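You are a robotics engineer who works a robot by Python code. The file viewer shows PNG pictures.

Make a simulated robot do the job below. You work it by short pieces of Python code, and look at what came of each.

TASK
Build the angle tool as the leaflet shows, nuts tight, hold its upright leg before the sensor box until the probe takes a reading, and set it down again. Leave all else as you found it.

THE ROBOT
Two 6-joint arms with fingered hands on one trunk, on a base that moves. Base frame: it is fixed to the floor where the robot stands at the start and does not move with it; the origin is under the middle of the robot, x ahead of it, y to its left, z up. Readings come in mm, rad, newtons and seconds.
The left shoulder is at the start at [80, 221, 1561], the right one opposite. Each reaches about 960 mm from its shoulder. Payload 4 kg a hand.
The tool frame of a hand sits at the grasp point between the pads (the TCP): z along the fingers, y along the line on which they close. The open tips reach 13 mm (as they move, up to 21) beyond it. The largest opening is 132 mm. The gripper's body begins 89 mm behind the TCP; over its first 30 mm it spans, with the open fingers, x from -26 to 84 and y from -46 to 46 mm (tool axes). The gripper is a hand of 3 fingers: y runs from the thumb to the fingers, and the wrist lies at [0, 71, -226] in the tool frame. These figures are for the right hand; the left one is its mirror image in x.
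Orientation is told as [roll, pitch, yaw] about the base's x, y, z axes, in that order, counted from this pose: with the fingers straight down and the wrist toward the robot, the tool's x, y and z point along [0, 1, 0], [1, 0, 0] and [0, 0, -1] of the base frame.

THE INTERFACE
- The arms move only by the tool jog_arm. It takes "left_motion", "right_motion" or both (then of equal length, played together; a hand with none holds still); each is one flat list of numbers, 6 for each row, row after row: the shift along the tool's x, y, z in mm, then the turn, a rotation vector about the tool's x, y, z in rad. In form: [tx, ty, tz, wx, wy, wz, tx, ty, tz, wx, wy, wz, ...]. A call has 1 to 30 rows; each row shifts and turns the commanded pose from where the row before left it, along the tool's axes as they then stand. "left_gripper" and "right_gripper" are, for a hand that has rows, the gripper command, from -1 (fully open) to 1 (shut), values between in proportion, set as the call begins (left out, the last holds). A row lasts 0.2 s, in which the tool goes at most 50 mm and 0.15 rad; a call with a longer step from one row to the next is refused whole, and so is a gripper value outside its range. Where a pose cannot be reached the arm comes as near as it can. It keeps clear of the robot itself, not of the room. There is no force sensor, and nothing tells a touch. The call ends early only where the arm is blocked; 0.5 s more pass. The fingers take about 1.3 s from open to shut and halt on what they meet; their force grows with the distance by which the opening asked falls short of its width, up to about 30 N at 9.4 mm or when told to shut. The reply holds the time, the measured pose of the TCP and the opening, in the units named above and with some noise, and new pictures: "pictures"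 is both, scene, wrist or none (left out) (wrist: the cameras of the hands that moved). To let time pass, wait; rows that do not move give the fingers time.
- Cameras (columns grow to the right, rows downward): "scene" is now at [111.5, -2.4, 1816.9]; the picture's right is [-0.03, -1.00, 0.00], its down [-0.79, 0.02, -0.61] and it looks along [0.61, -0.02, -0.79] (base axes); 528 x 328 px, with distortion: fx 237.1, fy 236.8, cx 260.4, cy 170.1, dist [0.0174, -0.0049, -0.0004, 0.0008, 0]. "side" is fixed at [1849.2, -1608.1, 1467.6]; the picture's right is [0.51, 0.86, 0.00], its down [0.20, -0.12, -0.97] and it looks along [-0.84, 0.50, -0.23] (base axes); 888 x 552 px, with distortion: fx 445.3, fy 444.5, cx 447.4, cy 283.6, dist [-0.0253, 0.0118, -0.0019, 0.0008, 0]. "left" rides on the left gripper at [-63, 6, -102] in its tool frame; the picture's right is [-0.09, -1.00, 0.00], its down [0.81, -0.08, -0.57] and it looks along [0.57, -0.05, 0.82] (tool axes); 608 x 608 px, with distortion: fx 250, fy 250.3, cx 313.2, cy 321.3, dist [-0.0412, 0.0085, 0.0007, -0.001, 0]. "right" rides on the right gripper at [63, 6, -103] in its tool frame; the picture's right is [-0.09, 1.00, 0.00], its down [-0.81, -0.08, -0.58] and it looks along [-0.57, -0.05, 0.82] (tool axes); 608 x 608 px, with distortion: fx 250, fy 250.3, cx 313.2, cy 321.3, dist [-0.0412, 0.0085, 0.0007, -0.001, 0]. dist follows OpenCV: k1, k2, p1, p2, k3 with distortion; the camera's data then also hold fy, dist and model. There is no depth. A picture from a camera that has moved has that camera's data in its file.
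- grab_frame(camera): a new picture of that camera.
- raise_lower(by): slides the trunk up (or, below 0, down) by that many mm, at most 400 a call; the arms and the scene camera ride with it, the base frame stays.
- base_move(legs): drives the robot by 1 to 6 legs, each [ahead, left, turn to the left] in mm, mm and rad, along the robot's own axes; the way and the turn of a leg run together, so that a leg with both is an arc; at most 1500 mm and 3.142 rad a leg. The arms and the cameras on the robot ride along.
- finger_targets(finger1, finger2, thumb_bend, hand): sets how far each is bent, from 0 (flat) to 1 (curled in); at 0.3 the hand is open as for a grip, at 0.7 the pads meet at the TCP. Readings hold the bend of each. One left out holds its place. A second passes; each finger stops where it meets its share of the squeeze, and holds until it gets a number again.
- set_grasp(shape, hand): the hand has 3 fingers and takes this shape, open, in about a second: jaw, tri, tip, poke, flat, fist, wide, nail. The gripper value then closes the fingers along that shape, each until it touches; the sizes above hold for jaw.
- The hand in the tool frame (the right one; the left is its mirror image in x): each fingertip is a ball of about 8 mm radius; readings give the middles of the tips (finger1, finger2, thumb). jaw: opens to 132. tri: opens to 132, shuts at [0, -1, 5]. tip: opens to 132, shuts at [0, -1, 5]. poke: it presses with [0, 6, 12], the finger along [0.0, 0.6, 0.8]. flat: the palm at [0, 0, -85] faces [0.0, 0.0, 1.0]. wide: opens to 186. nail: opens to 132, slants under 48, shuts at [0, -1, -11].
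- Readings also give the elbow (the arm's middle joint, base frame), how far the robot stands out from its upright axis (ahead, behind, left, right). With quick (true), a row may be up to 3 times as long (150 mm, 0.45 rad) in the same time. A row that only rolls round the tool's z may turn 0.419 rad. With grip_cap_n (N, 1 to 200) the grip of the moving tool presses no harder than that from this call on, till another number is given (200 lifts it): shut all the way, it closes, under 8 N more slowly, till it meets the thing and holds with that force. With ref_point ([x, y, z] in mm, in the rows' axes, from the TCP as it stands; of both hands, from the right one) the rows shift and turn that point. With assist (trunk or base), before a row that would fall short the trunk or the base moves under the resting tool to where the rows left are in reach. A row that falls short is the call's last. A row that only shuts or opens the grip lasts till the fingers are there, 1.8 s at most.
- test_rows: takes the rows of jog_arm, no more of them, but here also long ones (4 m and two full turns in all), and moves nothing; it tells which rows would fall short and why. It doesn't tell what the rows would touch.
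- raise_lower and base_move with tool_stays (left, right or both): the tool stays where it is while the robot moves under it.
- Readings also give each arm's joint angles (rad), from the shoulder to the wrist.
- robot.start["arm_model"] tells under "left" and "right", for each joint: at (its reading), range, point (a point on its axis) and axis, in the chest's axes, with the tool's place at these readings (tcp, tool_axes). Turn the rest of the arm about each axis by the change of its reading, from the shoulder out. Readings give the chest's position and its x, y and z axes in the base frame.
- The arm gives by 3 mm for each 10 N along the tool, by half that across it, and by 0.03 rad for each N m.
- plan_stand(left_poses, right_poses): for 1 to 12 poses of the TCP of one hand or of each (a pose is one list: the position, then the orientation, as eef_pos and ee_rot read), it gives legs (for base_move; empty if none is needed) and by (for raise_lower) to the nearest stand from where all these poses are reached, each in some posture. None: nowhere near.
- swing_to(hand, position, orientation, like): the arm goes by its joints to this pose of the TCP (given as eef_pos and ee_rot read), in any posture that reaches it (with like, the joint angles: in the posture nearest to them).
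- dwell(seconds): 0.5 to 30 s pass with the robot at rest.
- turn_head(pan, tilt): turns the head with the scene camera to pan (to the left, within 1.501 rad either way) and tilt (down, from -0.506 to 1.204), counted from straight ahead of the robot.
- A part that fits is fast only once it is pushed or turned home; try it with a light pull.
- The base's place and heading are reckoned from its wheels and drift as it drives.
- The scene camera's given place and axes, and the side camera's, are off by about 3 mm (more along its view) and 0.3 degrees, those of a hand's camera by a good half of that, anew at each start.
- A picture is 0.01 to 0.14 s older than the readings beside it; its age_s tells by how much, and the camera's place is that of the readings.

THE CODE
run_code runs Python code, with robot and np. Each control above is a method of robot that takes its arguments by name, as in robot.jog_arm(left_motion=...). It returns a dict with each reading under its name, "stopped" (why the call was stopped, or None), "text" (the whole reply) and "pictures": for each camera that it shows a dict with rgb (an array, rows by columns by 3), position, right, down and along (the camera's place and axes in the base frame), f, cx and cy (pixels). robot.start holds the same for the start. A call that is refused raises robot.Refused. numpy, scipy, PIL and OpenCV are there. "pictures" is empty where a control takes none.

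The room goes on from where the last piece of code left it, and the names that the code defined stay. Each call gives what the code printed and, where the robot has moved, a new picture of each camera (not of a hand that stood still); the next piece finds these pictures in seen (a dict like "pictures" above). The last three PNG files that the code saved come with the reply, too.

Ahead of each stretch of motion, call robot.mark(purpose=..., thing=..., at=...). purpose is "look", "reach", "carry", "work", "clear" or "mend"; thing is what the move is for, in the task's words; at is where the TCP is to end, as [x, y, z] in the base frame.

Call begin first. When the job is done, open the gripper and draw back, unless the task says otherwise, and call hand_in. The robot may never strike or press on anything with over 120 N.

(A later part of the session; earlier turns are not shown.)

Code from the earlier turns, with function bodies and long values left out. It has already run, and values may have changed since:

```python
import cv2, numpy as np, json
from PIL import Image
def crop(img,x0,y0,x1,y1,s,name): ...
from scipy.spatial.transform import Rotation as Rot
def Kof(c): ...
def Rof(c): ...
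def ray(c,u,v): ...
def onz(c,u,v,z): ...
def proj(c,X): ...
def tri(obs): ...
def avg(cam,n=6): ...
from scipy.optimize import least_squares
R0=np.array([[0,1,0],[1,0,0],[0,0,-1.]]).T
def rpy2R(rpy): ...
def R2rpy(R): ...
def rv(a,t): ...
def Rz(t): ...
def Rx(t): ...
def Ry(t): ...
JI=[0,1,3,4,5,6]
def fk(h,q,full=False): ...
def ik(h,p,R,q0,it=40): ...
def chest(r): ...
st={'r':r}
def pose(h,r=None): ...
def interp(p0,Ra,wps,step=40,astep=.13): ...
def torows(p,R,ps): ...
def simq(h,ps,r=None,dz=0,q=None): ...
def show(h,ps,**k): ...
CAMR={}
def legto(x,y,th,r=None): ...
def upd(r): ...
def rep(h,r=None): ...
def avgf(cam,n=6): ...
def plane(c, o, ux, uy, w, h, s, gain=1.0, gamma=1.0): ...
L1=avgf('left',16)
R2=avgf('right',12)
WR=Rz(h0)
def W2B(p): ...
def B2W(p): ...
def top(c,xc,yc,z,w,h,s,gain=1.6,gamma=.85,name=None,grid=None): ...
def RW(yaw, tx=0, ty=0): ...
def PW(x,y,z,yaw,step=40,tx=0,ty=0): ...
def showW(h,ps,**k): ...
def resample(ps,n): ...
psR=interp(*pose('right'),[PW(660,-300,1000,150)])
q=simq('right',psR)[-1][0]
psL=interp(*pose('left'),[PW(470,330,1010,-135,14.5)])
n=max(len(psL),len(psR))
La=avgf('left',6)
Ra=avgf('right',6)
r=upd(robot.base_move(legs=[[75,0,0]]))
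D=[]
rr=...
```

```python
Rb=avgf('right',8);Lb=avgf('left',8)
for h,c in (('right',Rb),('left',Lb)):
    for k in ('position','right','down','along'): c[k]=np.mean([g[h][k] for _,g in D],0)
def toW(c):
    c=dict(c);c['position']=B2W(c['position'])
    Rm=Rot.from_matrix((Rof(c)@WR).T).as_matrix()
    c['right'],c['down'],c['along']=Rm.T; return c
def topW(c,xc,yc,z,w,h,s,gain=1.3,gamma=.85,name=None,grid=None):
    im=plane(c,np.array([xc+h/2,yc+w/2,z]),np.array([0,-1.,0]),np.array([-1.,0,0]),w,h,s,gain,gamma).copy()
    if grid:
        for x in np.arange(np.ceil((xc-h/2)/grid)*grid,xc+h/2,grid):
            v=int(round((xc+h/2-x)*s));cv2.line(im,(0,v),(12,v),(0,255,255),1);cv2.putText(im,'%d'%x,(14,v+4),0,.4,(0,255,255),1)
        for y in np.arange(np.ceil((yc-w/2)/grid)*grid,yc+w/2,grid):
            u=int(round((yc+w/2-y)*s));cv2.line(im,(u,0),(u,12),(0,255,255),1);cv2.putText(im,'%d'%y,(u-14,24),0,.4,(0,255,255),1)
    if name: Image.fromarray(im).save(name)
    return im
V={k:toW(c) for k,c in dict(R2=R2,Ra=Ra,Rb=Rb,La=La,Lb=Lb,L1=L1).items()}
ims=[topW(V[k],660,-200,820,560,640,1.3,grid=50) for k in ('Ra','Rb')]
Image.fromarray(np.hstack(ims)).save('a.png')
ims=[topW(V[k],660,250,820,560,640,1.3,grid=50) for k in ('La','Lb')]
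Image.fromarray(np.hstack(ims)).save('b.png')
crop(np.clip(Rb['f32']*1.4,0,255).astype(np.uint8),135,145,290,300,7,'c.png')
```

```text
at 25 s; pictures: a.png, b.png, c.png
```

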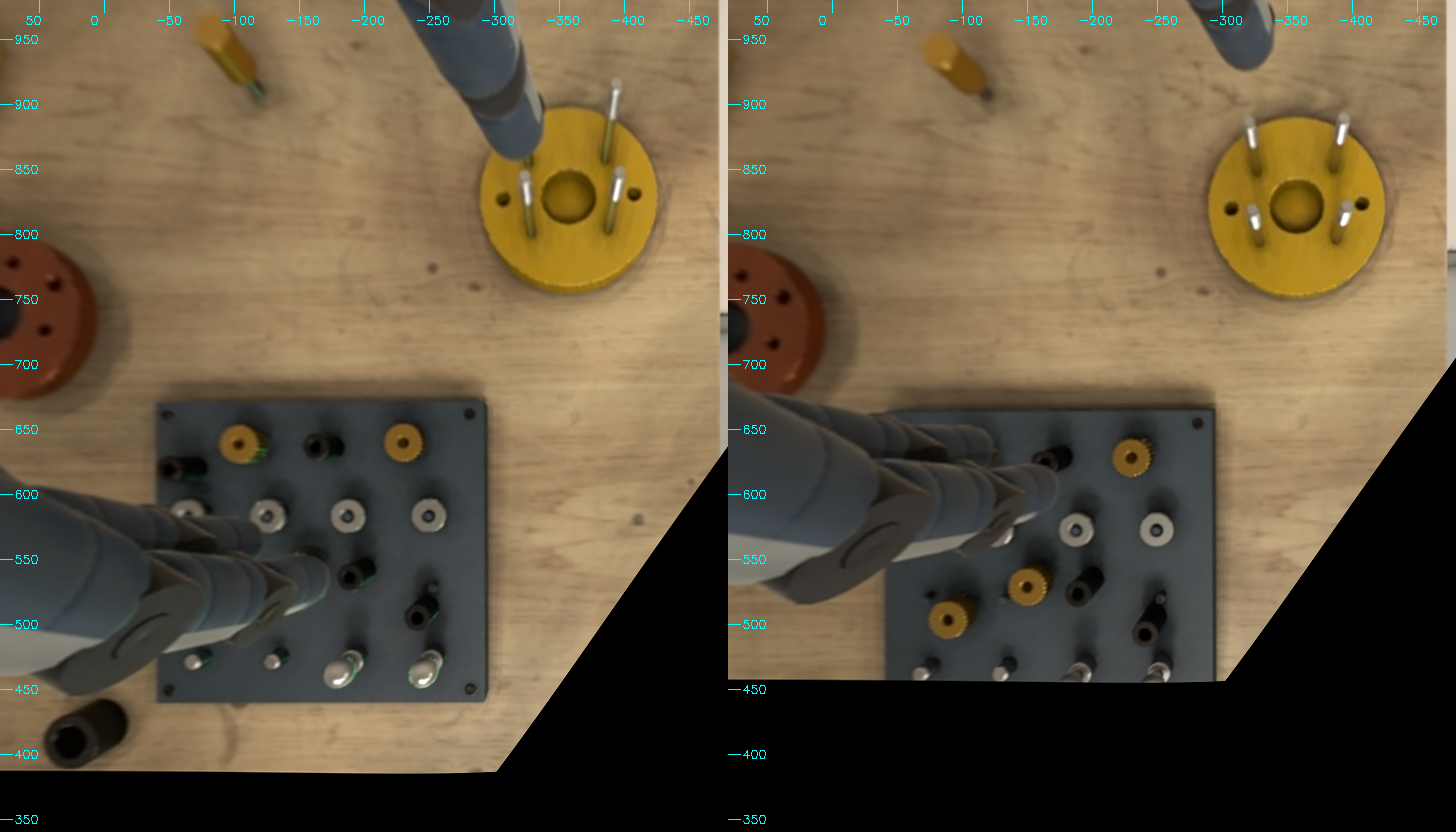

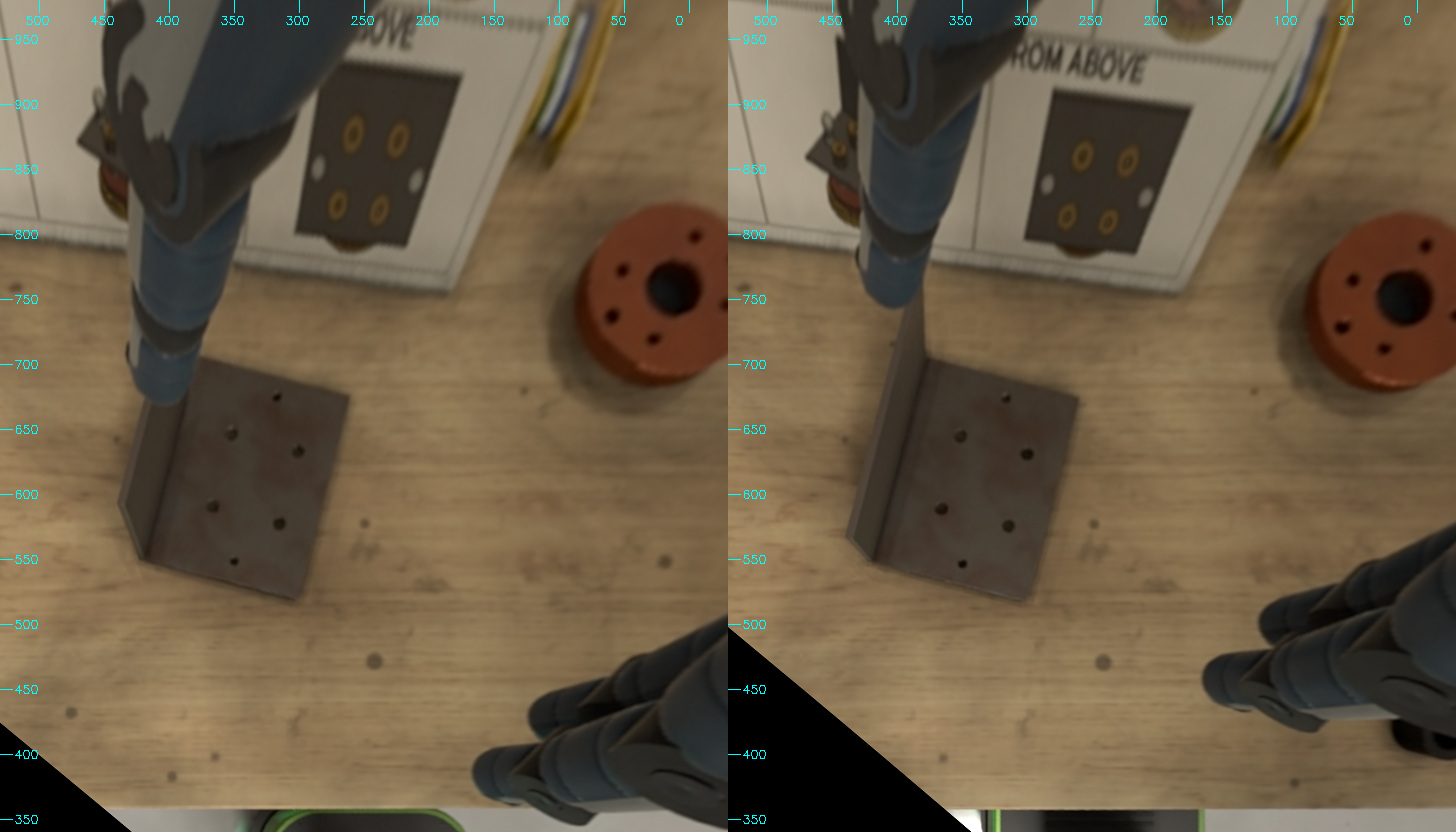

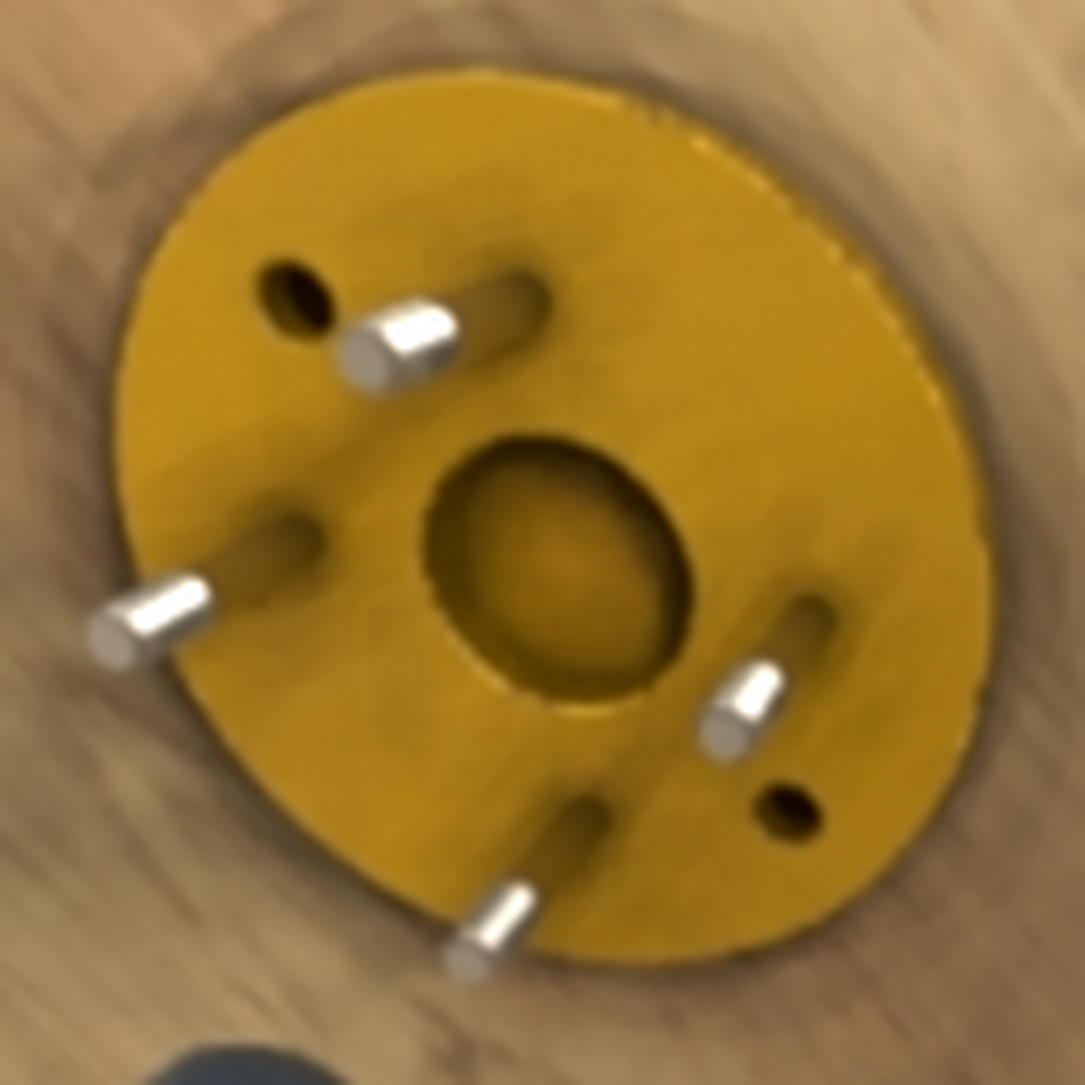

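```python
import time
ZB=820.
MX0,MX1,MY0,MY1,MS=365.,965.,-455.,600.,2.
def woodmap(c,z):
    o=np.array([MX1,MY1,z]);w=MY1-MY0;h=MX1-MX0
    xs,ys=np.meshgrid(np.arange(int(w*MS))/MS,np.arange(int(h*MS))/MS)
    X=np.stack([MX1-ys,MY1-xs,np.full_like(xs,z)],-1).astype(np.float32)
    Xc=(X-c['position'].astype(np.float32))@Rof(c).T.astype(np.float32); zz=np.maximum(Xc[...,2],1);x=np.clip(Xc[...,0]/zz,-3,3);y=np.clip(Xc[...,1]/zz,-3,3);k1,k2,p1,p2,k3=[float(a) for a in c['dist']];r2=x*x+y*y;f=1+k1*r2+k2*r2*r2
    u=(c['f']*(x*f+2*p1*x*y+p2*(r2+2*x*x))+c['cx']).astype(np.float32);v=(c['fy']*(y*f+p1*(r2+2*y*y)+2*p2*x*y)+c['cy']).astype(np.float32)
    im=cv2.GaussianBlur(c['f32'],(0,0),1.)+1
    br=im[...,2]/im[...,0];gr=im[...,1]/im[...,0]
    m=((br>.42)&(br<.76)&(gr>.72)&(gr<.93)&(im[...,0]>40)).astype(np.uint8)
    m=cv2.morphologyEx(m,cv2.MORPH_CLOSE,np.ones((3,3),np.uint8));m=cv2.erode(m,np.ones((7,7),np.uint8));m[:3]=0;m[-3:]=0;m[:,:3]=0;m[:,-3:]=0
    g=np.log(c['f32'].mean(2)+4).astype(np.float32)
    G=cv2.remap(g,u,v,cv2.INTER_CUBIC);M=cv2.remap(m,u,v,cv2.INTER_NEAREST).astype(np.float32)
    M[Xc[...,2]<20]=0
    d=np.linalg.norm(X-c['position'].astype(np.float32),axis=2);res=d*d/(c['position'][2]-z)*(zz/d)**2/c['f']
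    M[res>2.2]=0
    def nb(s): return cv2.GaussianBlur(G*M,(0,0),s)/(cv2.GaussianBlur(M,(0,0),s)+1e-4)
    return ((nb(1.5)-nb(7))*M).astype(np.float32),M
def match(Ha,Ma,Hb,Mb,ps=28,sr=14,step=36,thr=.6):
    out=[];Ia=cv2.integral(Ma);Ib=cv2.integral(Mb)
    for v in range(ps+sr,Ha.shape[0]-ps-sr,step):
        for u in range(ps+sr,Ha.shape[1]-ps-sr,step):
            if Ia[v+ps,u+ps]-Ia[v-ps,u+ps]-Ia[v+ps,u-ps]+Ia[v-ps,u-ps]<.92*4*ps*ps: continue
            if Ib[v+ps,u+ps]-Ib[v-ps,u+ps]-Ib[v+ps,u-ps]+Ib[v-ps,u-ps]<.92*4*ps*ps: continue
            s=cv2.matchTemplate(Hb[v-ps-sr:v+ps+sr,u-ps-sr:u+ps+sr],Ha[v-ps:v+ps,u-ps:u+ps],cv2.TM_CCOEFF_NORMED)
            j,i=np.unravel_index(s.argmax(),s.shape)
            if s[j,i]<thr or min(i,j)<1 or max(i,j)>2*sr-1: continue
            gx=(s[j,i+1]-s[j,i-1])/2;gy=(s[j+1,i]-s[j-1,i])/2;hxx=s[j,i+1]+s[j,i-1]-2*s[j,i];hyy=s[j+1,i]+s[j-1,i]-2*s[j,i];hxy=(s[j+1,i+1]+s[j-1,i-1]-s[j+1,i-1]-s[j-1,i+1])/4
            H=-np.array([[hxx,hxy],[hxy,hyy]],float)
            if np.linalg.eigvalsh(H)[0]<.003: continue
            d=np.linalg.solve(H,[gx,gy]);
            if np.abs(d).max()>1: continue
            du=i-sr+d[0];dv=j-sr+d[1]
            wgt=np.sqrt(np.array([hyy,hxx])/-.03*min(3,.2/(1.001-s[j,i])))
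            out.append([MX1-v/MS,MY1-u/MS,MX1-(v+dv)/MS,MY1-(u+du)/MS,*wgt])
    return np.array(out).reshape(-1,6)
t=time.time()
WM={k:woodmap(c,ZB) for k,c in V.items()};print(time.time()-t)
ks=list(V)
for i,a in enumerate(ks):
    for b in ks[i+1:]:
        m=match(*WM[a],*WM[b])
        if len(m): print(a,b,len(m),np.median(m[:,2:4]-m[:,:2],0),(m[:,2:4]-m[:,:2]).std(0))
Image.fromarray(np.clip(128+WM['Rb'][0]*1500+WM['Lb'][0]*1500,0,255).astype(np.uint8)).resize((1400,796)).save('a.png')
```

```text
5.924380779266357
R2 Ra 192 [ 1.3 -2.9] [0.5 0.6]
R2 Rb 176 [-1.8 -3. ] [0.2 0.3]
R2 Lb 2 [-2.3 -1.3] [0.  0.1]
Ra Rb 168 [-3.2 -0.1] [0.4 0.4]
Ra Lb 7 [-2.4  1.4] [0.1 0.4]
Rb La 10 [1.7 2.7] [0.1 0.1]
La Lb 291 [-0.7 -0.3] [0.3 0.5]
at 25 s; pictures: a.png
```

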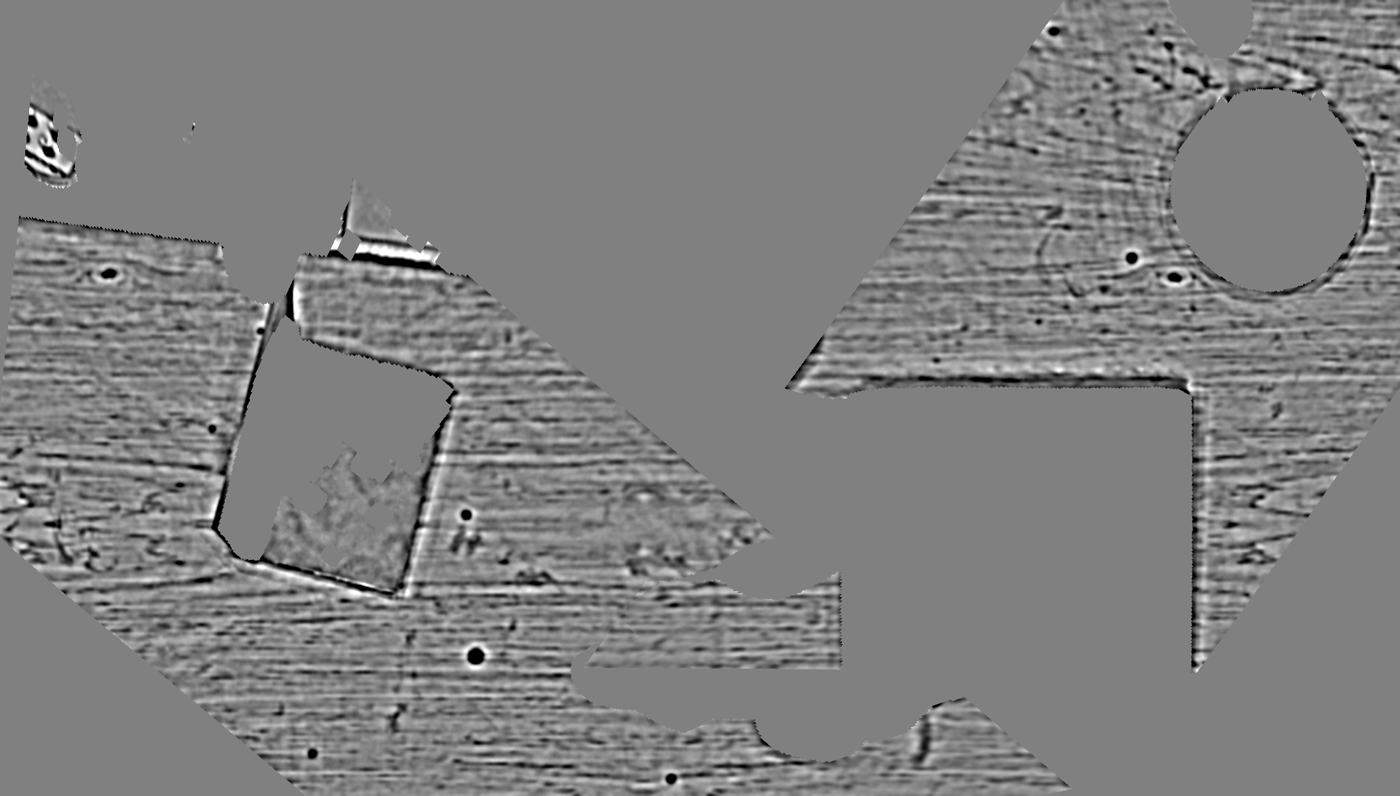

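```python
KF={};PM={};G={'z':820.,'mount':{'left':np.zeros(6),'right':np.zeros(6)},'grp':np.zeros(3)}
def setpose(c,C,R): c['position']=C;c['right'],c['down'],c['along']=R.T
def applyp(c):
    C,R=c['C0'].copy(),c['R0'];m=G['mount'][c['hand']]
    C=C+R@m[:3];R=R@Rot.from_rotvec(m[3:]).as_matrix()
    if c.get('grp'): C=Rz(G['grp'][2])@C+[G['grp'][0],G['grp'][1],0];R=Rz(G['grp'][2])@R
    setpose(c,C+c['d'][:3],Rot.from_rotvec(c['d'][3:]).as_matrix()@R)
def mkframe(c,hand,grp=0):
    c=dict(c);c['hand']=hand;c['grp']=grp;c['C0']=c['position'].copy();c['R0']=Rof(c).T.copy();c['d']=np.zeros(6);applyp(c);return c
def rect(c):
    c['H'],c['M']=woodmap(c,G['z']);c['used']=(c['position'].copy(),Rof(c).T.copy(),G['z'])
def rays(c,xy):
    C,R,z=c['used'];d=np.c_[xy,np.full(len(xy),z)]-C;return d@R
def addkf(name,c):
    if 'H' not in c: rect(c)
    for k,o in KF.items():
        m=match(o['H'],o['M'],c['H'],c['M'],step=44)
        if len(m)>=3: PM[(k,name)]=(rays(o,m[:,:2]),rays(c,m[:,2:4]),m[:,4:6])
    KF[name]=c
def skewm(d):
    S_=np.zeros((len(d),3,3));S_[:,0,1]=-d[:,2];S_[:,0,2]=d[:,1];S_[:,1,0]=d[:,2];S_[:,1,2]=-d[:,0];S_[:,2,0]=-d[:,1];S_[:,2,1]=d[:,0];return S_
def hit(c,rc,z):
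    C=c['position'];d=rc@Rof(c);lam=(z-C[2])/d[:,2];Pp=C+d*lam[:,None]
    A_=np.zeros((len(d),2,3));A_[:,0,0]=1;A_[:,1,1]=1;A_[:,:,2]=-d[:,:2]/d[:,2:]
    return Pp[:,:2],np.concatenate([A_,-A_@skewm(d*lam[:,None])],2),d[:,:2]/d[:,2:]
SIGF=np.array([.9]*3+[.0025]*3)
def ba(its=5):
    ks=list(KF);ix={k:16+6*i for i,k in enumerate(ks)};N=16+6*len(ks);mi={'left':1,'right':7}
    for it in range(its):
        Hh=np.zeros((N,N));g=np.zeros(N);allr=[]
        T={}
        for k,c in KF.items():
            t=np.zeros((6,N));t[:,ix[k]:ix[k]+6]=np.eye(6);R=Rof(c).T;j=mi[c['hand']];t[:3,j:j+3]=R;t[3:,j+3:j+6]=R
            if c['grp']: t[0,13]=1;t[1,14]=1;t[0,15]=-c['position'][1];t[1,15]=c['position'][0];t[5,15]=1
            T[k]=t
        ez=np.zeros((1,N));ez[0,0]=1
        for (a,b),(ra,rb,w) in PM.items():
            Pa,Ja,za=hit(KF[a],ra,G['z']);Pb,Jb,zb_=hit(KF[b],rb,G['z']);e_=Pa-Pb
            w_=np.clip(w,0.2,1.5)/.5; 
            if it>0: w_=w_/np.sqrt(1+((e_*w_)**2).sum(1,keepdims=True)/(.5 if it>1 else 4))
            J=(np.concatenate([Ja,-Jb,(za-zb_)[...,None]],2)*w_[...,None]).reshape(-1,13);TT=np.vstack([T[a],T[b],ez])
            Hh+=TT.T@(J.T@J)@TT;g+=TT.T@(J.T@(e_*w_).ravel());allr.append(e_)
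        x=np.r_[G['z']-820,G['mount']['left'],G['mount']['right'],G['grp'],np.concatenate([KF[k]['d'] for k in ks])]
        sg=np.r_[10,[1.5]*3,[.003]*3,[1.5]*3,[.003]*3,3,3,.005,np.tile(SIGF,len(ks))]
        Hh+=np.diag(1/sg**2);g+=x/sg**2;dx=-np.linalg.solve(Hh,g);x=x+dx
        G['z']=820+x[0];G['mount']={'left':x[1:7],'right':x[7:13]};G['grp']=x[13:16]
        for k in ks: KF[k]['d']=x[ix[k]:ix[k]+6];applyp(KF[k])
    sd=np.sqrt(np.diag(np.linalg.inv(Hh)));e_=np.vstack(allr)
    print('z %.2f +- %.2f'%(G['z'],sd[0]),'med err',np.median(np.abs(e_),0).round(2).tolist(),'n',len(e_))
    for h in mi: print(h,G['mount'][h]*[1,1,1,1e3,1e3,1e3],sd[mi[h]:mi[h]+6]*[1,1,1,1e3,1e3,1e3])
for k in ('R2','Ra','Rb','La','Lb'): addkf(k,mkframe(V[k],'right' if k[0]=='R' else 'left',grp=k[1]!='b'))
ba()
for k,c in KF.items(): print(k,c['d']*[1,1,1,1e3,1e3,1e3])
print(G['grp'])
```

```text
z 820.40 +- 1.44 med err [0.02, 0.06] n 577
left [ 0.2 -0.   0.3 -0.2 -1.4 -1.7] [1.3 1.4 1.4 1.9 2.2 2.5]
right [ 0.5  0.7  0.2 -1.   0.5 -0.1] [0.6 0.9 1.2 1.3 1.8 2.2]
R2 [-0.  -0.2  0.6  0.1 -0.2  0.3]
Ra [-0.4  0.1 -0.8  1.3 -0.1  0.6]
Rb [ 0.3  0.1  0.3 -0.6 -0.3 -0.7]
La [ 0.2  0.1  0.5 -1.1  0.5  0.4]
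Lb [-0.1 -0.1 -0.6 -0.1  0.4 -0.1]
[-1.6  0.5 -0. ]
at 25 s; pictures: none, as the robot has not moved
```

```python
from scipy.ndimage import map_coordinates, gaussian_filter1d
def samp(c,X,ch=None):
    uv=proj(c,X.reshape(-1,3)).reshape(-1,2);im=c['f32']
    o=np.stack([map_coordinates(im[...,k],[uv[:,1],uv[:,0]],order=3 if False else 1,mode='nearest') for k in range(3)],-1)
    return o.reshape(X.shape[:-1]+(3,))
def edgepts(c,x,y,z,rad,fn,win=2.5,arc=None,n=60):
    # fn(rgb) rises outward over the edge; returns pixel rays of edge points
    th=np.radians(np.linspace(0,360,n,endpoint=False) if arc is None else np.linspace(arc[0],arc[1],n));rr=rad+np.linspace(-win,win,41)
    X=np.stack([x+np.cos(th)[:,None]*rr,y+np.sin(th)[:,None]*rr,np.full((n,41),z)],-1)
    f=fn(samp(c,X));gd=gaussian_filter1d(f,.35/(rr[1]-rr[0]),axis=1,order=1,mode='nearest');i=gd.argmax(1);ok=(i>1)&(i<39);i=np.clip(i,1,39);a=np.arange(n)
    den=gd[a,i-1]-2*gd[a,i]+gd[a,i+1];off=np.where(den<0,(gd[a,i-1]-gd[a,i+1])/(2*den-1e-12),0);re=rr[i]+off*(rr[1]-rr[0]);s=gd[a,i]
    ok&=s>.3*np.percentile(s,75)
    return np.stack([x+np.cos(th)*re,y+np.sin(th)*re,np.full(n,z)],-1)[ok]
def circle(cs,x,y,z,rad,fn,win=2.5,arcs=None,fixz=False,fixr=False,its=3,n=60):
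    if isinstance(cs,dict): cs=[cs];arcs=[arcs]
    arcs=arcs or [None]*len(cs)
    for it in range(its):
        E=[(c['position'],edgepts(c,x,y,z,rad,fn,win if it==0 else max(min(win,1.2),win/2),a,n)) for c,a in zip(cs,arcs)]
        def res(p):
            zz=z if fixz else p[2];rr=rad if fixr else p[3]
            return np.concatenate([np.linalg.norm((C+(X-C)*(zz-C[2])/(z-C[2]))[:,:2]-p[:2],axis=1)-rr for C,X in E]+[(p[2:]-[z,rad])*1e-3])
        s=least_squares(res,[x,y,z,rad],loss='cauchy',f_scale=.25);x,y=s.x[:2]
        if not fixz:z=s.x[2]
        if not fixr:rad=s.x[3]
    return np.array([x,y,z,rad,np.median(np.abs(s.fun)),len(s.fun)-2])
lum=lambda a:a.mean(-1)
dark=lambda a:-a.mean(-1)
yel=lambda a:-(a[...,0]-1.6*a[...,2])
np.set_printoptions(precision=2)
cs=[KF['Ra'],KF['Rb']]
for nm,a,b in (('dR',(634/1.3,194/1.3),((1362-728)/1.3,204/1.3)),('dL',(503/1.3,199/1.3),((1231-728)/1.3,209/1.3)),('bore',(568/1.3,196/1.3),((1296-728)/1.3,206/1.3)),('s1',(616/1.3,85/1.3),((1344-728)/1.3,118/1.3)),('s2',(620/1.3,173/1.3),((1347-728)/1.3,207/1.3)),('s3',(525/1.3,176/1.3),((1253-728)/1.3,210/1.3))):
    o=[]
    for k,q in (('Ra',a),('Rb',b)): o.append((KF[k],*proj(V[k],[980-q[1],80-q[0],820])))
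    X,er=tri(o);print(nm,X,er)
    if nm[0]=='d': print(circle(cs,*X,5,lum))
    if nm=='bore': bc=circle(cs,*X,20,lum);print(bc)
print(circle(KF['Rb'],*bc[:3],65,yel,win=4,fixz=True,arcs=(-110,110)))
print(circle(KF['Rb'],*bc[:3],65,yel,win=4,fixz=True))
```

```text
dR [ 816.68 -403.67  835.12] [0.1, 0.1]
[ 817.53 -403.62  834.16    5.14    0.18  120.  ]
dL [ 812.81 -308.33  835.73] [0.0, 0.0]
[ 814.01 -307.98  833.95    5.17    0.21  120.  ]
bore [ 815.15 -355.59  835.35] [0.1, 0.1]
[ 815.65 -355.88  834.04   19.99    0.17  120.  ]
s1 [ 844.37 -383.15  884.98] [0.2, 0.2]
s2 [ 790.36 -384.84  887.25] [0.1, 0.1]
s3 [ 788.47 -329.34  887.59] [0.1, 0.1]
[ 815.51 -355.74  834.04   64.42    0.22   56.  ]
[ 814.79 -355.73  834.04   64.81    0.34   59.  ]
at 25 s; pictures: none, as the robot has not moved
```

```python
def poseW(h,r=None):
    p,R=pose(h,r);return B2W(p),WR.T@R
def yawW(R): return np.degrees(R2rpy(R))
def repW(h):
    p,R=poseW(h);r=st['r'];print(h,'t',r['time'],'W',p,'rpy',yawW(R),'w',r[h+'_grip_width'],'tips',r[h+'_fingertips'],'q',[r[h+'_joint angles'][i] for i in JI],'chest z',r['chest position'][2])
repW('right');repW('left')
ps=interp(*pose('right'),[PW(815.6,-355.8,905,150),PW(815.6,-355.8,834,150)])
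for dz in (0,-40,-80,-120):
    q,er=simq('right',ps,dz=dz)[-1];print(dz,q[JI],er)
def seg(ps,h='right'): pass
for dz in (-80,-120):
  for nm,(x,y,z,yaw) in dict(place=(540,80,834,148),dowelpick=(495,-88,850,90),nutpick=(636,-245,850,90),nut=(570,108,880,90),nut30=(570,108,880,30),nut0=(570,108,880,0)).items():
    q,er=simq('right',interp(*pose('right'),[PW(x,y,z,yaw)]),dz=dz)[-1];print(dz,nm,q[JI],round(er,1))
```

```text
right t 25.0 W [ 728.05 -301.6  1001.9 ] rpy [  0.06   0.23 149.94] w 132.1 tips [[13.2, 74.9, 5.1], [-11.6, 73.9, 4.8], [0.0, -75.1, 4.0]] q [0.08, 0.356, 1.34, -0.321, -1.063, -2.635] chest z 1562.0
left t 25.0 W [ 540.58  331.38 1011.3 ] rpy [  -0.11   -0.06 -135.52] w 131.9 tips [[-11.8, 74.0, 5.1], [12.4, 73.8, 5.2], [-0.4, -75.3, 4.1]] q [0.188, -0.101, 1.937, -0.386, -1.253, -2.541] chest z 1562.0
0 [ 0.16  0.63  0.53 -0.17 -0.49 -2.74] 76.98062516626004
-40 [ 0.16  0.72  0.43 -0.26 -0.51 -2.64] 53.80708636783261
-80 [ 0.16  0.76  0.43 -0.34 -0.56 -2.58] 26.410620223566287
-120 [ 0.16  0.83  0.38 -0.42 -0.59 -2.5 ] 0.005001483782722354
-80 place [-0.81  0.27  1.22 -0.7  -1.37 -1.68] 0.0
-80 dowelpick [-0.54  0.05  1.54 -0.63 -1.93 -1.15] 0.0
-80 nutpick [-0.1   0.3   1.22 -0.69 -1.6  -1.46] 0.0
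-80 nut [-0.77  0.62  0.8  -0.51 -1.9  -0.85] 0.0
-80 nut30 [-0.65  0.74  0.57  0.09 -2.01  0.14] 0.4
-80 nut0 [-0.6   0.67  0.71  0.4  -1.96  0.64] 0.0
-120 place [-0.81  0.25  1.36 -0.68 -1.47 -1.76] 0.0
-120 dowelpick [-0.54  0.05  1.66 -0.66 -2.01 -1.23] 3.9
-120 nutpick [-0.1   0.29  1.35 -0.7  -1.69 -1.54] 0.0
-120 nut [-0.77  0.58  0.98 -0.54 -2.01 -0.93] 5.5
-120 nut30 [-0.65  0.68  0.82  0.1  -2.01  0.16] 57.5
-120 nut0 [-0.6   0.62  0.91  0.43 -2.01  0.71] 28.1
at 25 s; pictures: none, as the robot has not moved
```

```python
def go(h,wps,grip=None,cap=None,astep=.13,check=True,hold=0):
    ps=interp(*pose(h),wps,astep=astep)
    if check:
        er=[e_ for _,e_ in simq(h,ps)]
        if max(er)>3: showW(h,ps); raise Exception('out of reach')
    rows=torows(*pose(h),ps)+[0.]*6*hold;kw={}
    if grip is not None: kw[h+'_gripper']=float(grip)
    if cap is not None: kw['grip_cap_n']=cap
    while rows:
        r=upd(robot.jog_arm(**{h+'_motion':rows[:180]},**kw));rows=rows[180:];kw={}
        if r['stopped']: break
    repW(h);return r
def mark(purpose,thing,p): robot.mark(purpose=purpose,thing=thing,at=[float(x) for x in W2B(p)])
def shot(h,n=6): return mkframe(toW(avgf(h,n)),h)
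mark('reach','base plate',[815.6,-355.8,834])
upd(robot.raise_lower(by=-130,tool_stays='both'));repW('right');repW('left')
upd(robot.set_grasp(shape='wide',hand='right'));repW('right')
go('right',[PW(815.6,-355.8,905,150)],grip=-0.7)
c=shot('right');addkf('Rc',c);ba()
print(circle([KF['Ra'],KF['Rb'],c],*bc[:3],20,lum))
```

```text
right t 27.6 W [ 726.65 -302.09 1001.  ] rpy [  0.     0.4  150.06] w 132.1 tips [[13.2, 74.9, 5.1], [-11.6, 73.9, 4.8], [0.0, -75.1, 4.0]] q [0.08, 0.422, 1.625, -0.284, -1.398, -2.745] chest z 1432.5
left t 27.6 W [ 540.5   331.87 1011.2 ] rpy [  -0.11    0.06 -135.52] w 131.9 tips [[-11.8, 74.0, 5.1], [12.4, 73.8, 5.2], [-0.4, -75.3, 4.1]] q [0.188, 0.024, 2.21, -0.367, -1.621, -2.688] chest z 1432.5
right t 28.5 W [ 726.65 -302.09 1000.7 ] rpy [ -0.     0.29 150.  ] w 185.9 tips [[11.5, 103.0, -13.3], [-12.6, 102.7, -12.8], [-0.4, -103.0, -14.8]] q [0.08, 0.422, 1.625, -0.284, -1.398, -2.745] chest z 1432.5
["right joints allow a turn about the tool's z of: [0.873, -0.175]"]
right t 29.9 W [ 817.81 -354.67  908.1 ] rpy [ -0.11  -0.11 149.94] w 159.8 tips [[11.5, 86.8, -2.7], [-11.8, 87.0, -3.2], [0.2, -88.3, -4.0]] q [0.157, 0.674, 0.932, -0.284, -0.956, -2.69] chest z 1432.5
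z 819.94 +- 1.37 med err [0.03, 0.06] n 839
left [ 0.25 -0.32  0.28 -0.04 -1.48 -1.51] [1.26 1.35 1.38 1.9  2.19 2.5 ]
right [ 0.45  0.82  0.06 -0.81 -0.13  0.53] [0.61 0.88 1.19 1.19 1.67 2.05]
[ 815.27 -356.42  833.4    20.02    0.14  180.  ]
at 30 s; pictures: scene, right, side
```

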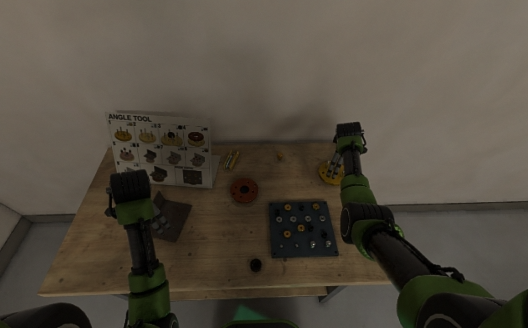

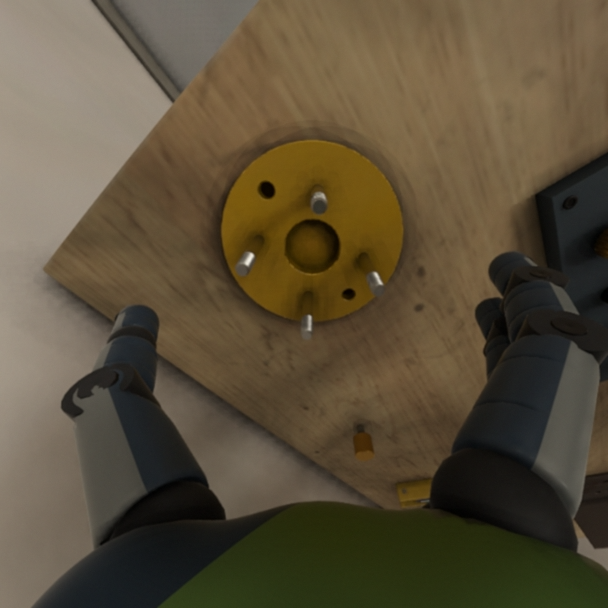

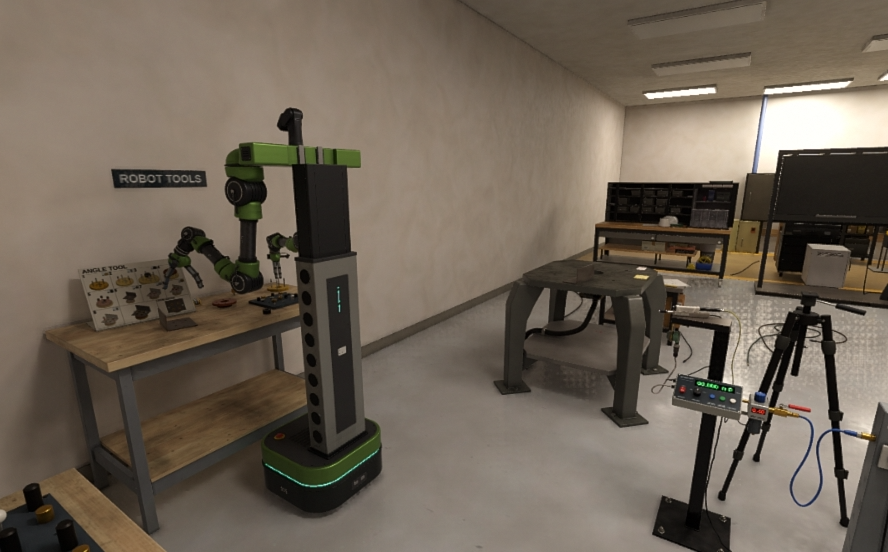

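```python
Mr=np.array([[-0.0925,-0.814,-0.574],[0.996,-0.0765,-0.052],[-0.0005,-0.576,0.817]]);Mr=Rot.from_matrix(Mr).as_matrix()
Ml=np.diag([-1,1,1.])@Mr@np.diag([-1,1,1.]);Ml=np.array([[-0.0925,0.814,0.574],[-0.996,-0.0765,-0.052],[0.0005,-0.576,0.817]]);Ml=Rot.from_matrix(Ml).as_matrix()
CAMR={'right':Mr,'left':Ml};CAMP={'right':np.array([63,6.2,-102.6]),'left':np.array([-63,6.2,-102.4])}
def tcpv(c):
    h=c['hand'];m=G['mount'][h];R=Rof(c).T@Rot.from_rotvec(m[3:]).as_matrix().T;C=c['position']-R@m[:3]
    Rt=R@CAMR[h].T;return C-Rt@CAMP[h],Rt
def pv(c):
    p,R=tcpv(c);print('vis',c['hand'],p,yawW(R),'d',c['d']*[1,1,1,1e3,1e3,1e3]);return p,R
p,R=pv(c)
def rel(h,steps,grip=None,cap=None,R=None,quiet=False):
    # steps: rows of (dx,dy,dz[,dyaw deg[,rx deg,ry deg]]) in W
    R=poseW(h)[1] if R is None else R;rows=[]
    for s in steps:
        s=list(s)+[0]*(6-len(s));w=np.radians([s[4],s[5],s[3]]);rows+=list(R.T@np.array(s[:3],float))+list(R.T@w);R=Rot.from_rotvec(w).as_matrix()@R
    rows=[float(x) for x in rows];kw={}
    if grip is not None: kw[h+'_gripper']=float(grip)
    if cap is not None: kw['grip_cap_n']=cap
    while rows:
        r=upd(robot.jog_arm(**{h+'_motion':rows[:180]},**kw));rows=rows[180:];kw={}
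        if r['stopped']: break
    if not quiet: repW(h)
    return r
d=np.array([815.3,-356.4,836])-p
rel('right',[d*.35,d*.35,d*.2,d*.1])
c=shot('right');addkf('Rd',c);ba();pv(c)
print(circle([KF['Ra'],KF['Rb'],KF['Rc'],c],*bc[:3],20,lum))
```

```text
vis right [ 816.57 -354.63  908.58] [  0.07   0.07 149.88] d [ 0.57  0.36  1.35 -0.43 -0.48 -1.37]
["right joints allow a turn about the tool's z of: [0.349, -0.175]"]
right t 31.2 W [ 815.13 -357.09  832.3 ] rpy [ -0.23   0.   149.94] w 159.9 tips [[11.5, 86.8, -2.7], [-11.8, 87.0, -3.2], [0.2, -88.3, -4.0]] q [0.162, 0.75, 0.567, -0.368, -0.681, -2.569] chest z 1431.2
z 819.93 +- 1.34 med err [0.03, 0.06] n 984
left [ 0.24 -0.35  0.27 -0.03 -1.51 -1.47] [1.25 1.29 1.37 1.9  2.19 2.5 ]
right [ 0.44  0.82  0.05 -0.75 -0.13  0.48] [0.6  0.88 1.16 1.08 1.6  2.  ]
vis right [ 814.78 -357.34  833.6 ] [  0.05   0.15 149.88] d [ 0.24 -0.22  0.24 -0.29 -0.13  0.28]
[ 815.14 -356.37  833.4    20.04    0.13  237.  ]
at 31 s; pictures: scene, right, side
```

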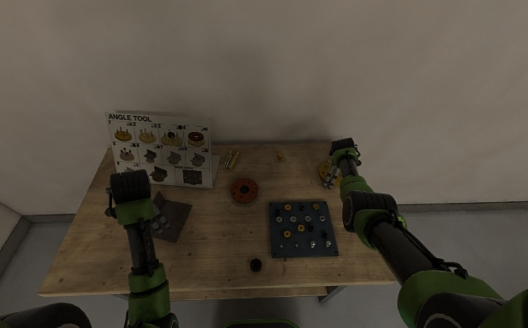

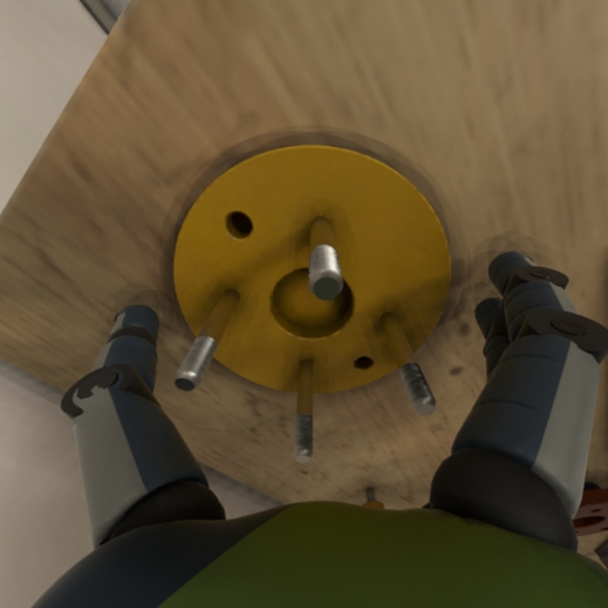

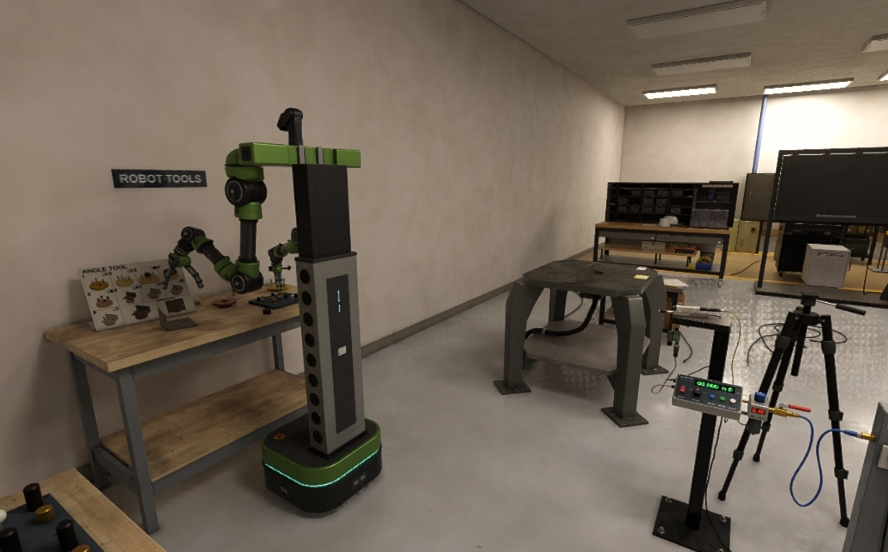

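```python
def view(c,X,half=40,s=10,gain=1.4,gamma=.8,marks=None,name=None):
    u,v=proj(c,X);u0,v0=int(round(u))-half,int(round(v))-half
    M_=np.array([[s,0,-u0*s+(s-1)/2],[0,s,-v0*s+(s-1)/2]],float)
    im=cv2.warpAffine(c['f32'],M_,(2*half*s,2*half*s),flags=cv2.INTER_CUBIC);im=np.clip(255*(np.clip(im*gain,0,None)/255)**gamma,0,255).astype(np.uint8)
    for m in marks or []:
        col=m[1] if isinstance(m,tuple) else (0,255,255);m=m[0] if isinstance(m,tuple) else m
        uv=np.atleast_2d(proj(c,m))
        for a,b in uv: cv2.circle(im,(int(round(M_[0]@[a,b,1])),int(round(M_[1]@[a,b,1]))),1,col,-1)
    cv2.putText(im,'%d,%d'%(u0,v0),(2,12),0,.45,(255,255,0),1)
    if name: Image.fromarray(im).save(name)
    return im
def ring(x,y,z,r,n=36): t=np.linspace(0,2*np.pi,n,endpoint=False);return np.c_[x+r*np.cos(t),y+r*np.sin(t),np.full(n,z)]
def sheet(ims,cols,name):
    h=max(i.shape[0] for i in ims);w=max(i.shape[1] for i in ims);rows=(len(ims)+cols-1)//cols;o=np.zeros((rows*h,cols*w,3),np.uint8)
    for k,i in enumerate(ims): o[k//cols*h:k//cols*h+i.shape[0],k%cols*w:k%cols*w+i.shape[1]]=i
    Image.fromarray(o).save(name)
cs=[KF[k] for k in ('Ra','Rb','Rc','Rd')]
dR=circle(cs,817,-404,833.4,5.1,lum);dL=circle(cs,813.6,-308.5,833.4,5.1,lum);print(dR,dL,np.linalg.norm(dR[:2]-dL[:2]))
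rim=circle(KF['Rd'],815.1,-356.4,833.4,64.5,yel,fixz=True);print(rim)
ang=np.arctan2(dR[0]-dL[0],-(dR[1]-dL[1]));print(np.degrees(ang))
cen=np.array([815.2,-356.3,0])
SP=[cen+Rz(ang)@[a*26,b*28,0]+[0,0,887] for a in (1,-1) for b in (1,-1)]
sheet([view(KF[k],X,22,8,marks=[ring(*X,3),ring(X[0],X[1],869,4)]) for k in ('Rc','Rd') for X in SP],4,'a.png')
```

```text
[ 816.9  -404.19  833.62    5.23    0.12  240.  ] [ 813.42 -308.37  833.41    5.15    0.19  240.  ] 95.8802820636009
[ 815.25 -356.33  833.4    64.65    0.05   46.  ]
2.082713150085278
at 31 s; pictures: a.png
```

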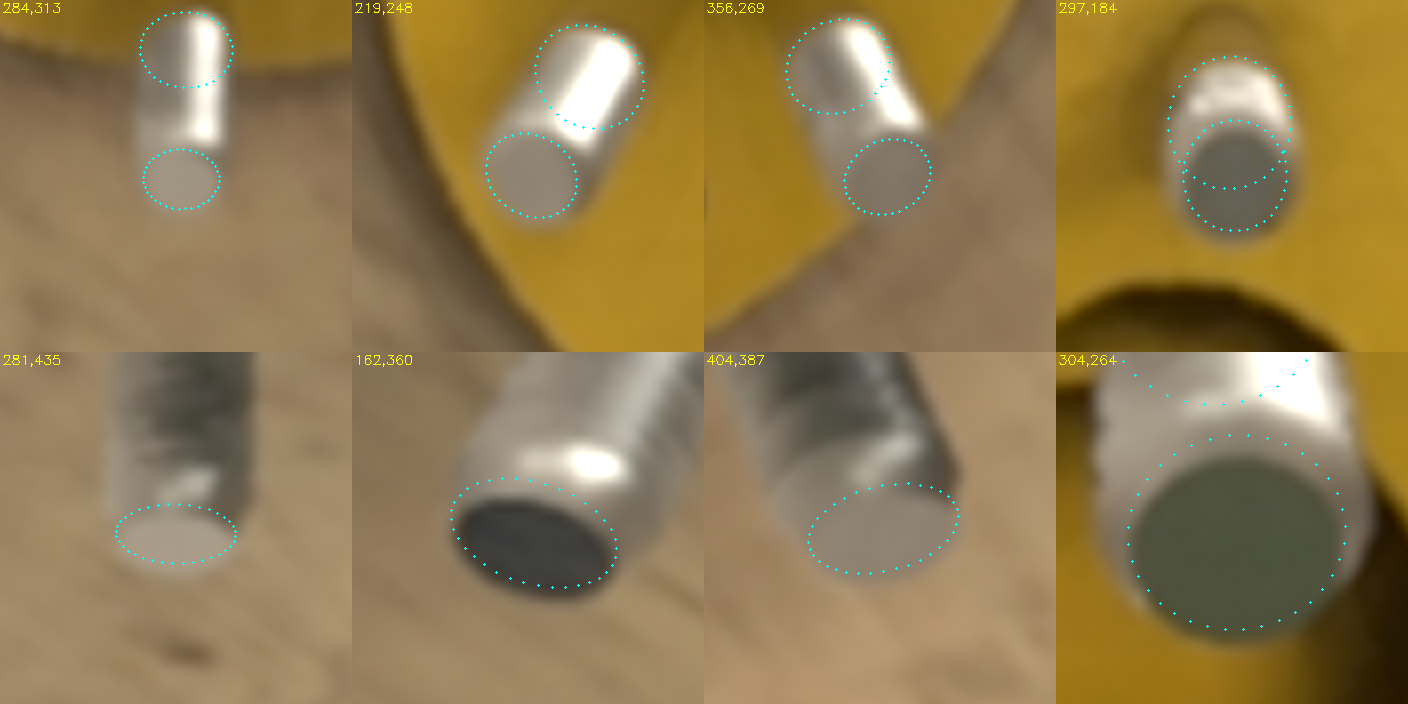

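```python
def SR(s): return Rx(np.radians(s[4]))@Ry(np.radians(s[5]))@Rz(np.radians(s[3]))@R0
def state(p,R,near):
    e_=np.degrees(Rot.from_matrix(R@R0.T).as_euler('XYZ'));yaw=e_[2]+360*round((near-e_[2])/360);return np.array([*p,yaw,e_[0],e_[1]])
CMD={'right':state(*tcpv(KF['Rd']),150),'left':state(*tcpv(KF['Lb']),-135)}
def path(s0,wps,astep=7.5,win=2.):
    ts=[0.];ss=[np.array(s0,float)]
    for w in wps:
        s=ss[-1].copy();step=40;a=astep
        for k,v in w.items():
            if k=='v': step=v
            elif k=='a': a=v
            elif k=='p': s[:len(v)]=v
            elif k=='d': s[:len(v)]+=v
            else: s[['x','y','z','yaw','tx','ty'].index(k)]=v
        n=max(np.linalg.norm(s[:3]-ss[-1][:3])/step,np.linalg.norm(s[3:]-ss[-1][3:])/a,1e-3);ts.append(ts[-1]+n);ss.append(s)
    ss=np.array(ss);T=ts[-1];N=int(np.ceil(T+win-1e-6));ts=np.array(ts)*((N-win)/T if N>win else 1)
    out=[]
    for i in range(1,N+1):
        tt=i-np.linspace(0,win,21);out.append(np.array([np.interp(tt,ts,ss[:,k]).mean() for k in range(6)]))
    out[-1]=ss[-1];return out
def srows(s0,ss): return torows(s0[:3],SR(s0),[(s[:3],SR(s)) for s in ss])
def chk(h,ss,dz=0,pr=False):
    res=simq(h,[(W2B(s[:3]),WR@SR(s)) for s in ss],dz=dz)
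    if pr or max(e_ for _,e_ in res)>2:
        for s,(q,e_) in zip(ss,res): print(s,q[JI],round(e_,1))
    return max(e_ for _,e_ in res)
def play(plan,grip=None,cap=None,check=True,quiet=False):
    # plan: {hand: list of states}
    n=max(len(v) for v in plan.values());plan={h:resample(v,n) for h,v in plan.items()}
    if check:
        for h,v in plan.items():
            if chk(h,v)>2: raise Exception('out of reach '+h)
    kw={h+'_gripper':float(g) for h,g in (grip or {}).items()}
    if cap is not None: kw['grip_cap_n']=cap
    for i in range(0,n,30):
        r=upd(robot.jog_arm(**{h+'_motion':srows(CMD[h],v[i:i+30]) for h,v in plan.items()},**kw));kw={}
        for h,v in plan.items(): CMD[h]=v[i:i+30][-1].copy()
        if r['stopped']: break
    if not quiet:
        for h in plan: rpt(h)
    return r
def rpt(h):
    r=st['r'];s=state(*poseW(h),CMD[h][3]);print(h,'t',r['time'],'cmd',CMD[h],'read-cmd',s-CMD[h],'w',r[h+'_grip_width'],'tips',r[h+'_fingertips'])
def upd(r):
    st['r']=r
    if r.get('stopped'): print('STOPPED',r['stopped'])
    tx=[l for l in r['text'].split('\n') if not l.startswith(('time','left_','right_','trunk','robot x','stands','chest','head pan')) and 'joints allow' not in l]
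    if tx: print(tx)
    return r
def mv(h,*wps,grip=None,cap=None,win=2.,**k): return play({h:path(CMD[h],wps,win=win)},None if grip is None else {h:grip},cap,**k)
def grip(h,g,cap=None): return play({h:[CMD[h].copy()]},{h:g},cap,check=False)
grip('right',1,200)
mark('carry','base plate',[540,80,834])
mv('right',dict(d=[0,0,25],v=12))
c=shot('right');rect(c);pv(c)
print(circle(c,815.2,-356.3,858,20,lum,fixr=True,win=4),circle(c,815.2,-356.3,858,64.65,yel,fixr=True,win=4))
```

```text
right t 33.3 cmd [ 814.78 -357.34  833.6   149.88   -0.12   -0.11] read-cmd [ 1.52 -0.73 -0.1   0.18 -0.02 -0.14] w 124.8 tips [[11.6, 68.6, 6.6], [-12.5, 69.9, 5.3], [0.1, -70.2, 4.5]]
right t 35.0 cmd [ 814.78 -357.34  858.6   149.88   -0.12   -0.11] read-cmd [ 0.46  1.1  -0.9   0.12  0.11 -0.02] w 17.4 tips [[11.9, 16.3, 4.5], [-12.1, 25.1, 5.1], [0.3, -14.0, 3.7]]
vis right [ 813.47 -357.1   858.29] [  0.04   0.12 149.97] d [0. 0. 0. 0. 0. 0.]
[ 816.49 -359.77  860.88   20.      1.     54.  ] [ 815.42 -353.02  857.62   64.65    0.57   42.  ]
at 36 s; pictures: scene, right, side
```

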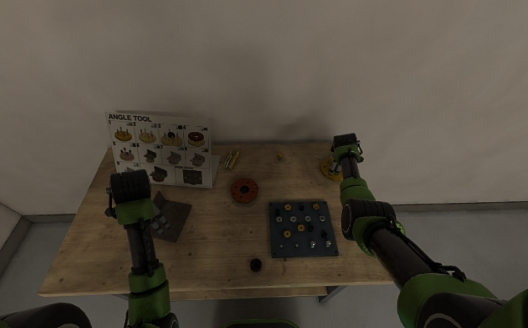

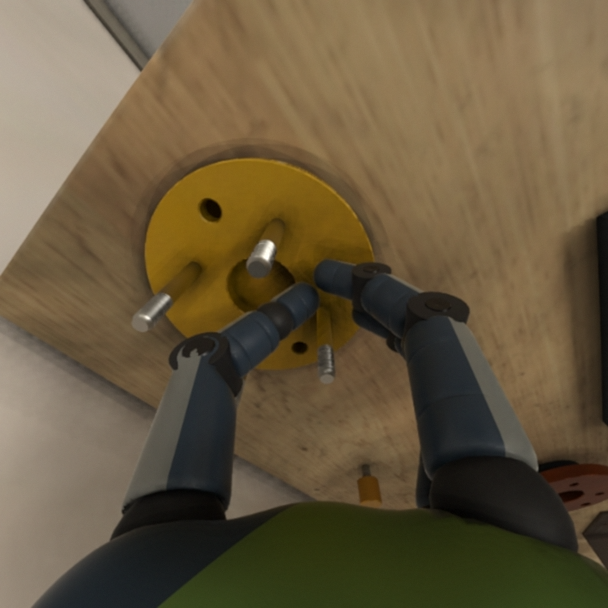

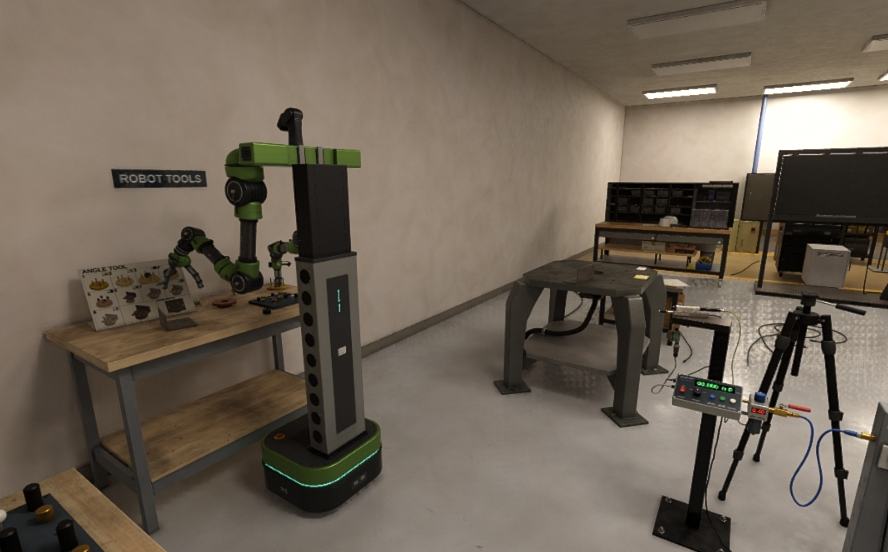

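```python
def toolcam(c):
    h=c['hand'];m=G['mount'][h];d=dict(c);setpose(d,CAMP[h]+CAMR[h]@m[:3],CAMR[h]@Rot.from_rotvec(m[3:]).as_matrix());return d
def ball(c,X,r,n=36):
    d=X-c['position'];d/=np.linalg.norm(d);a=np.cross(d,[0.3,0.1,1]);a/=np.linalg.norm(a);b=np.cross(d,a);t=np.linspace(0,2*np.pi,n,endpoint=False)
    return X+r*(np.cos(t)[:,None]*a+np.sin(t)[:,None]*b)
Re=c
topW(c,825,-370,833.4,200,200,4,name='a.png',grid=20)
ims=[]
for k,tips in (('Rb',[[13.2,74.9,5.1],[-11.6,73.9,4.8],[0,-75.1,4]]),('Rd',[[11.5,86.8,-2.7],[-11.8,87,-3.2],[.2,-88.3,-4]])):
    t=toolcam(KF[k])
    for X in (tips[0],tips[2]): ims.append(view(t,np.array(X),30,7,2.,marks=[ball(t,np.array(X,float),8)]))
sheet(ims,4,'b.png')
# side view of the thumb in the plane x=0 of the tool
ims=[]
for cc in (KF['Rb'],KF['Rd'],Re):
    t=toolcam(cc);im=plane(t,np.array([0,-115.,-90]),np.array([0,1.,0]),np.array([0,0,1.]),125,120,4,2.,.8).copy()
    for z in range(-80,30,20): cv2.line(im,(0,(z+90)*4),(500,(z+90)*4),(0,255,255),1)
    for y in range(-100,10,20): cv2.line(im,((y+115)*4,0),((y+115)*4,480),(0,255,255),1)
    ims.append(im)
sheet(ims,3,'c.png')
print(st['r']['right_bend'])
```

```text
[0.65, 0.6, 0.67]
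at 36 s; pictures: a.png, b.png, c.png
```

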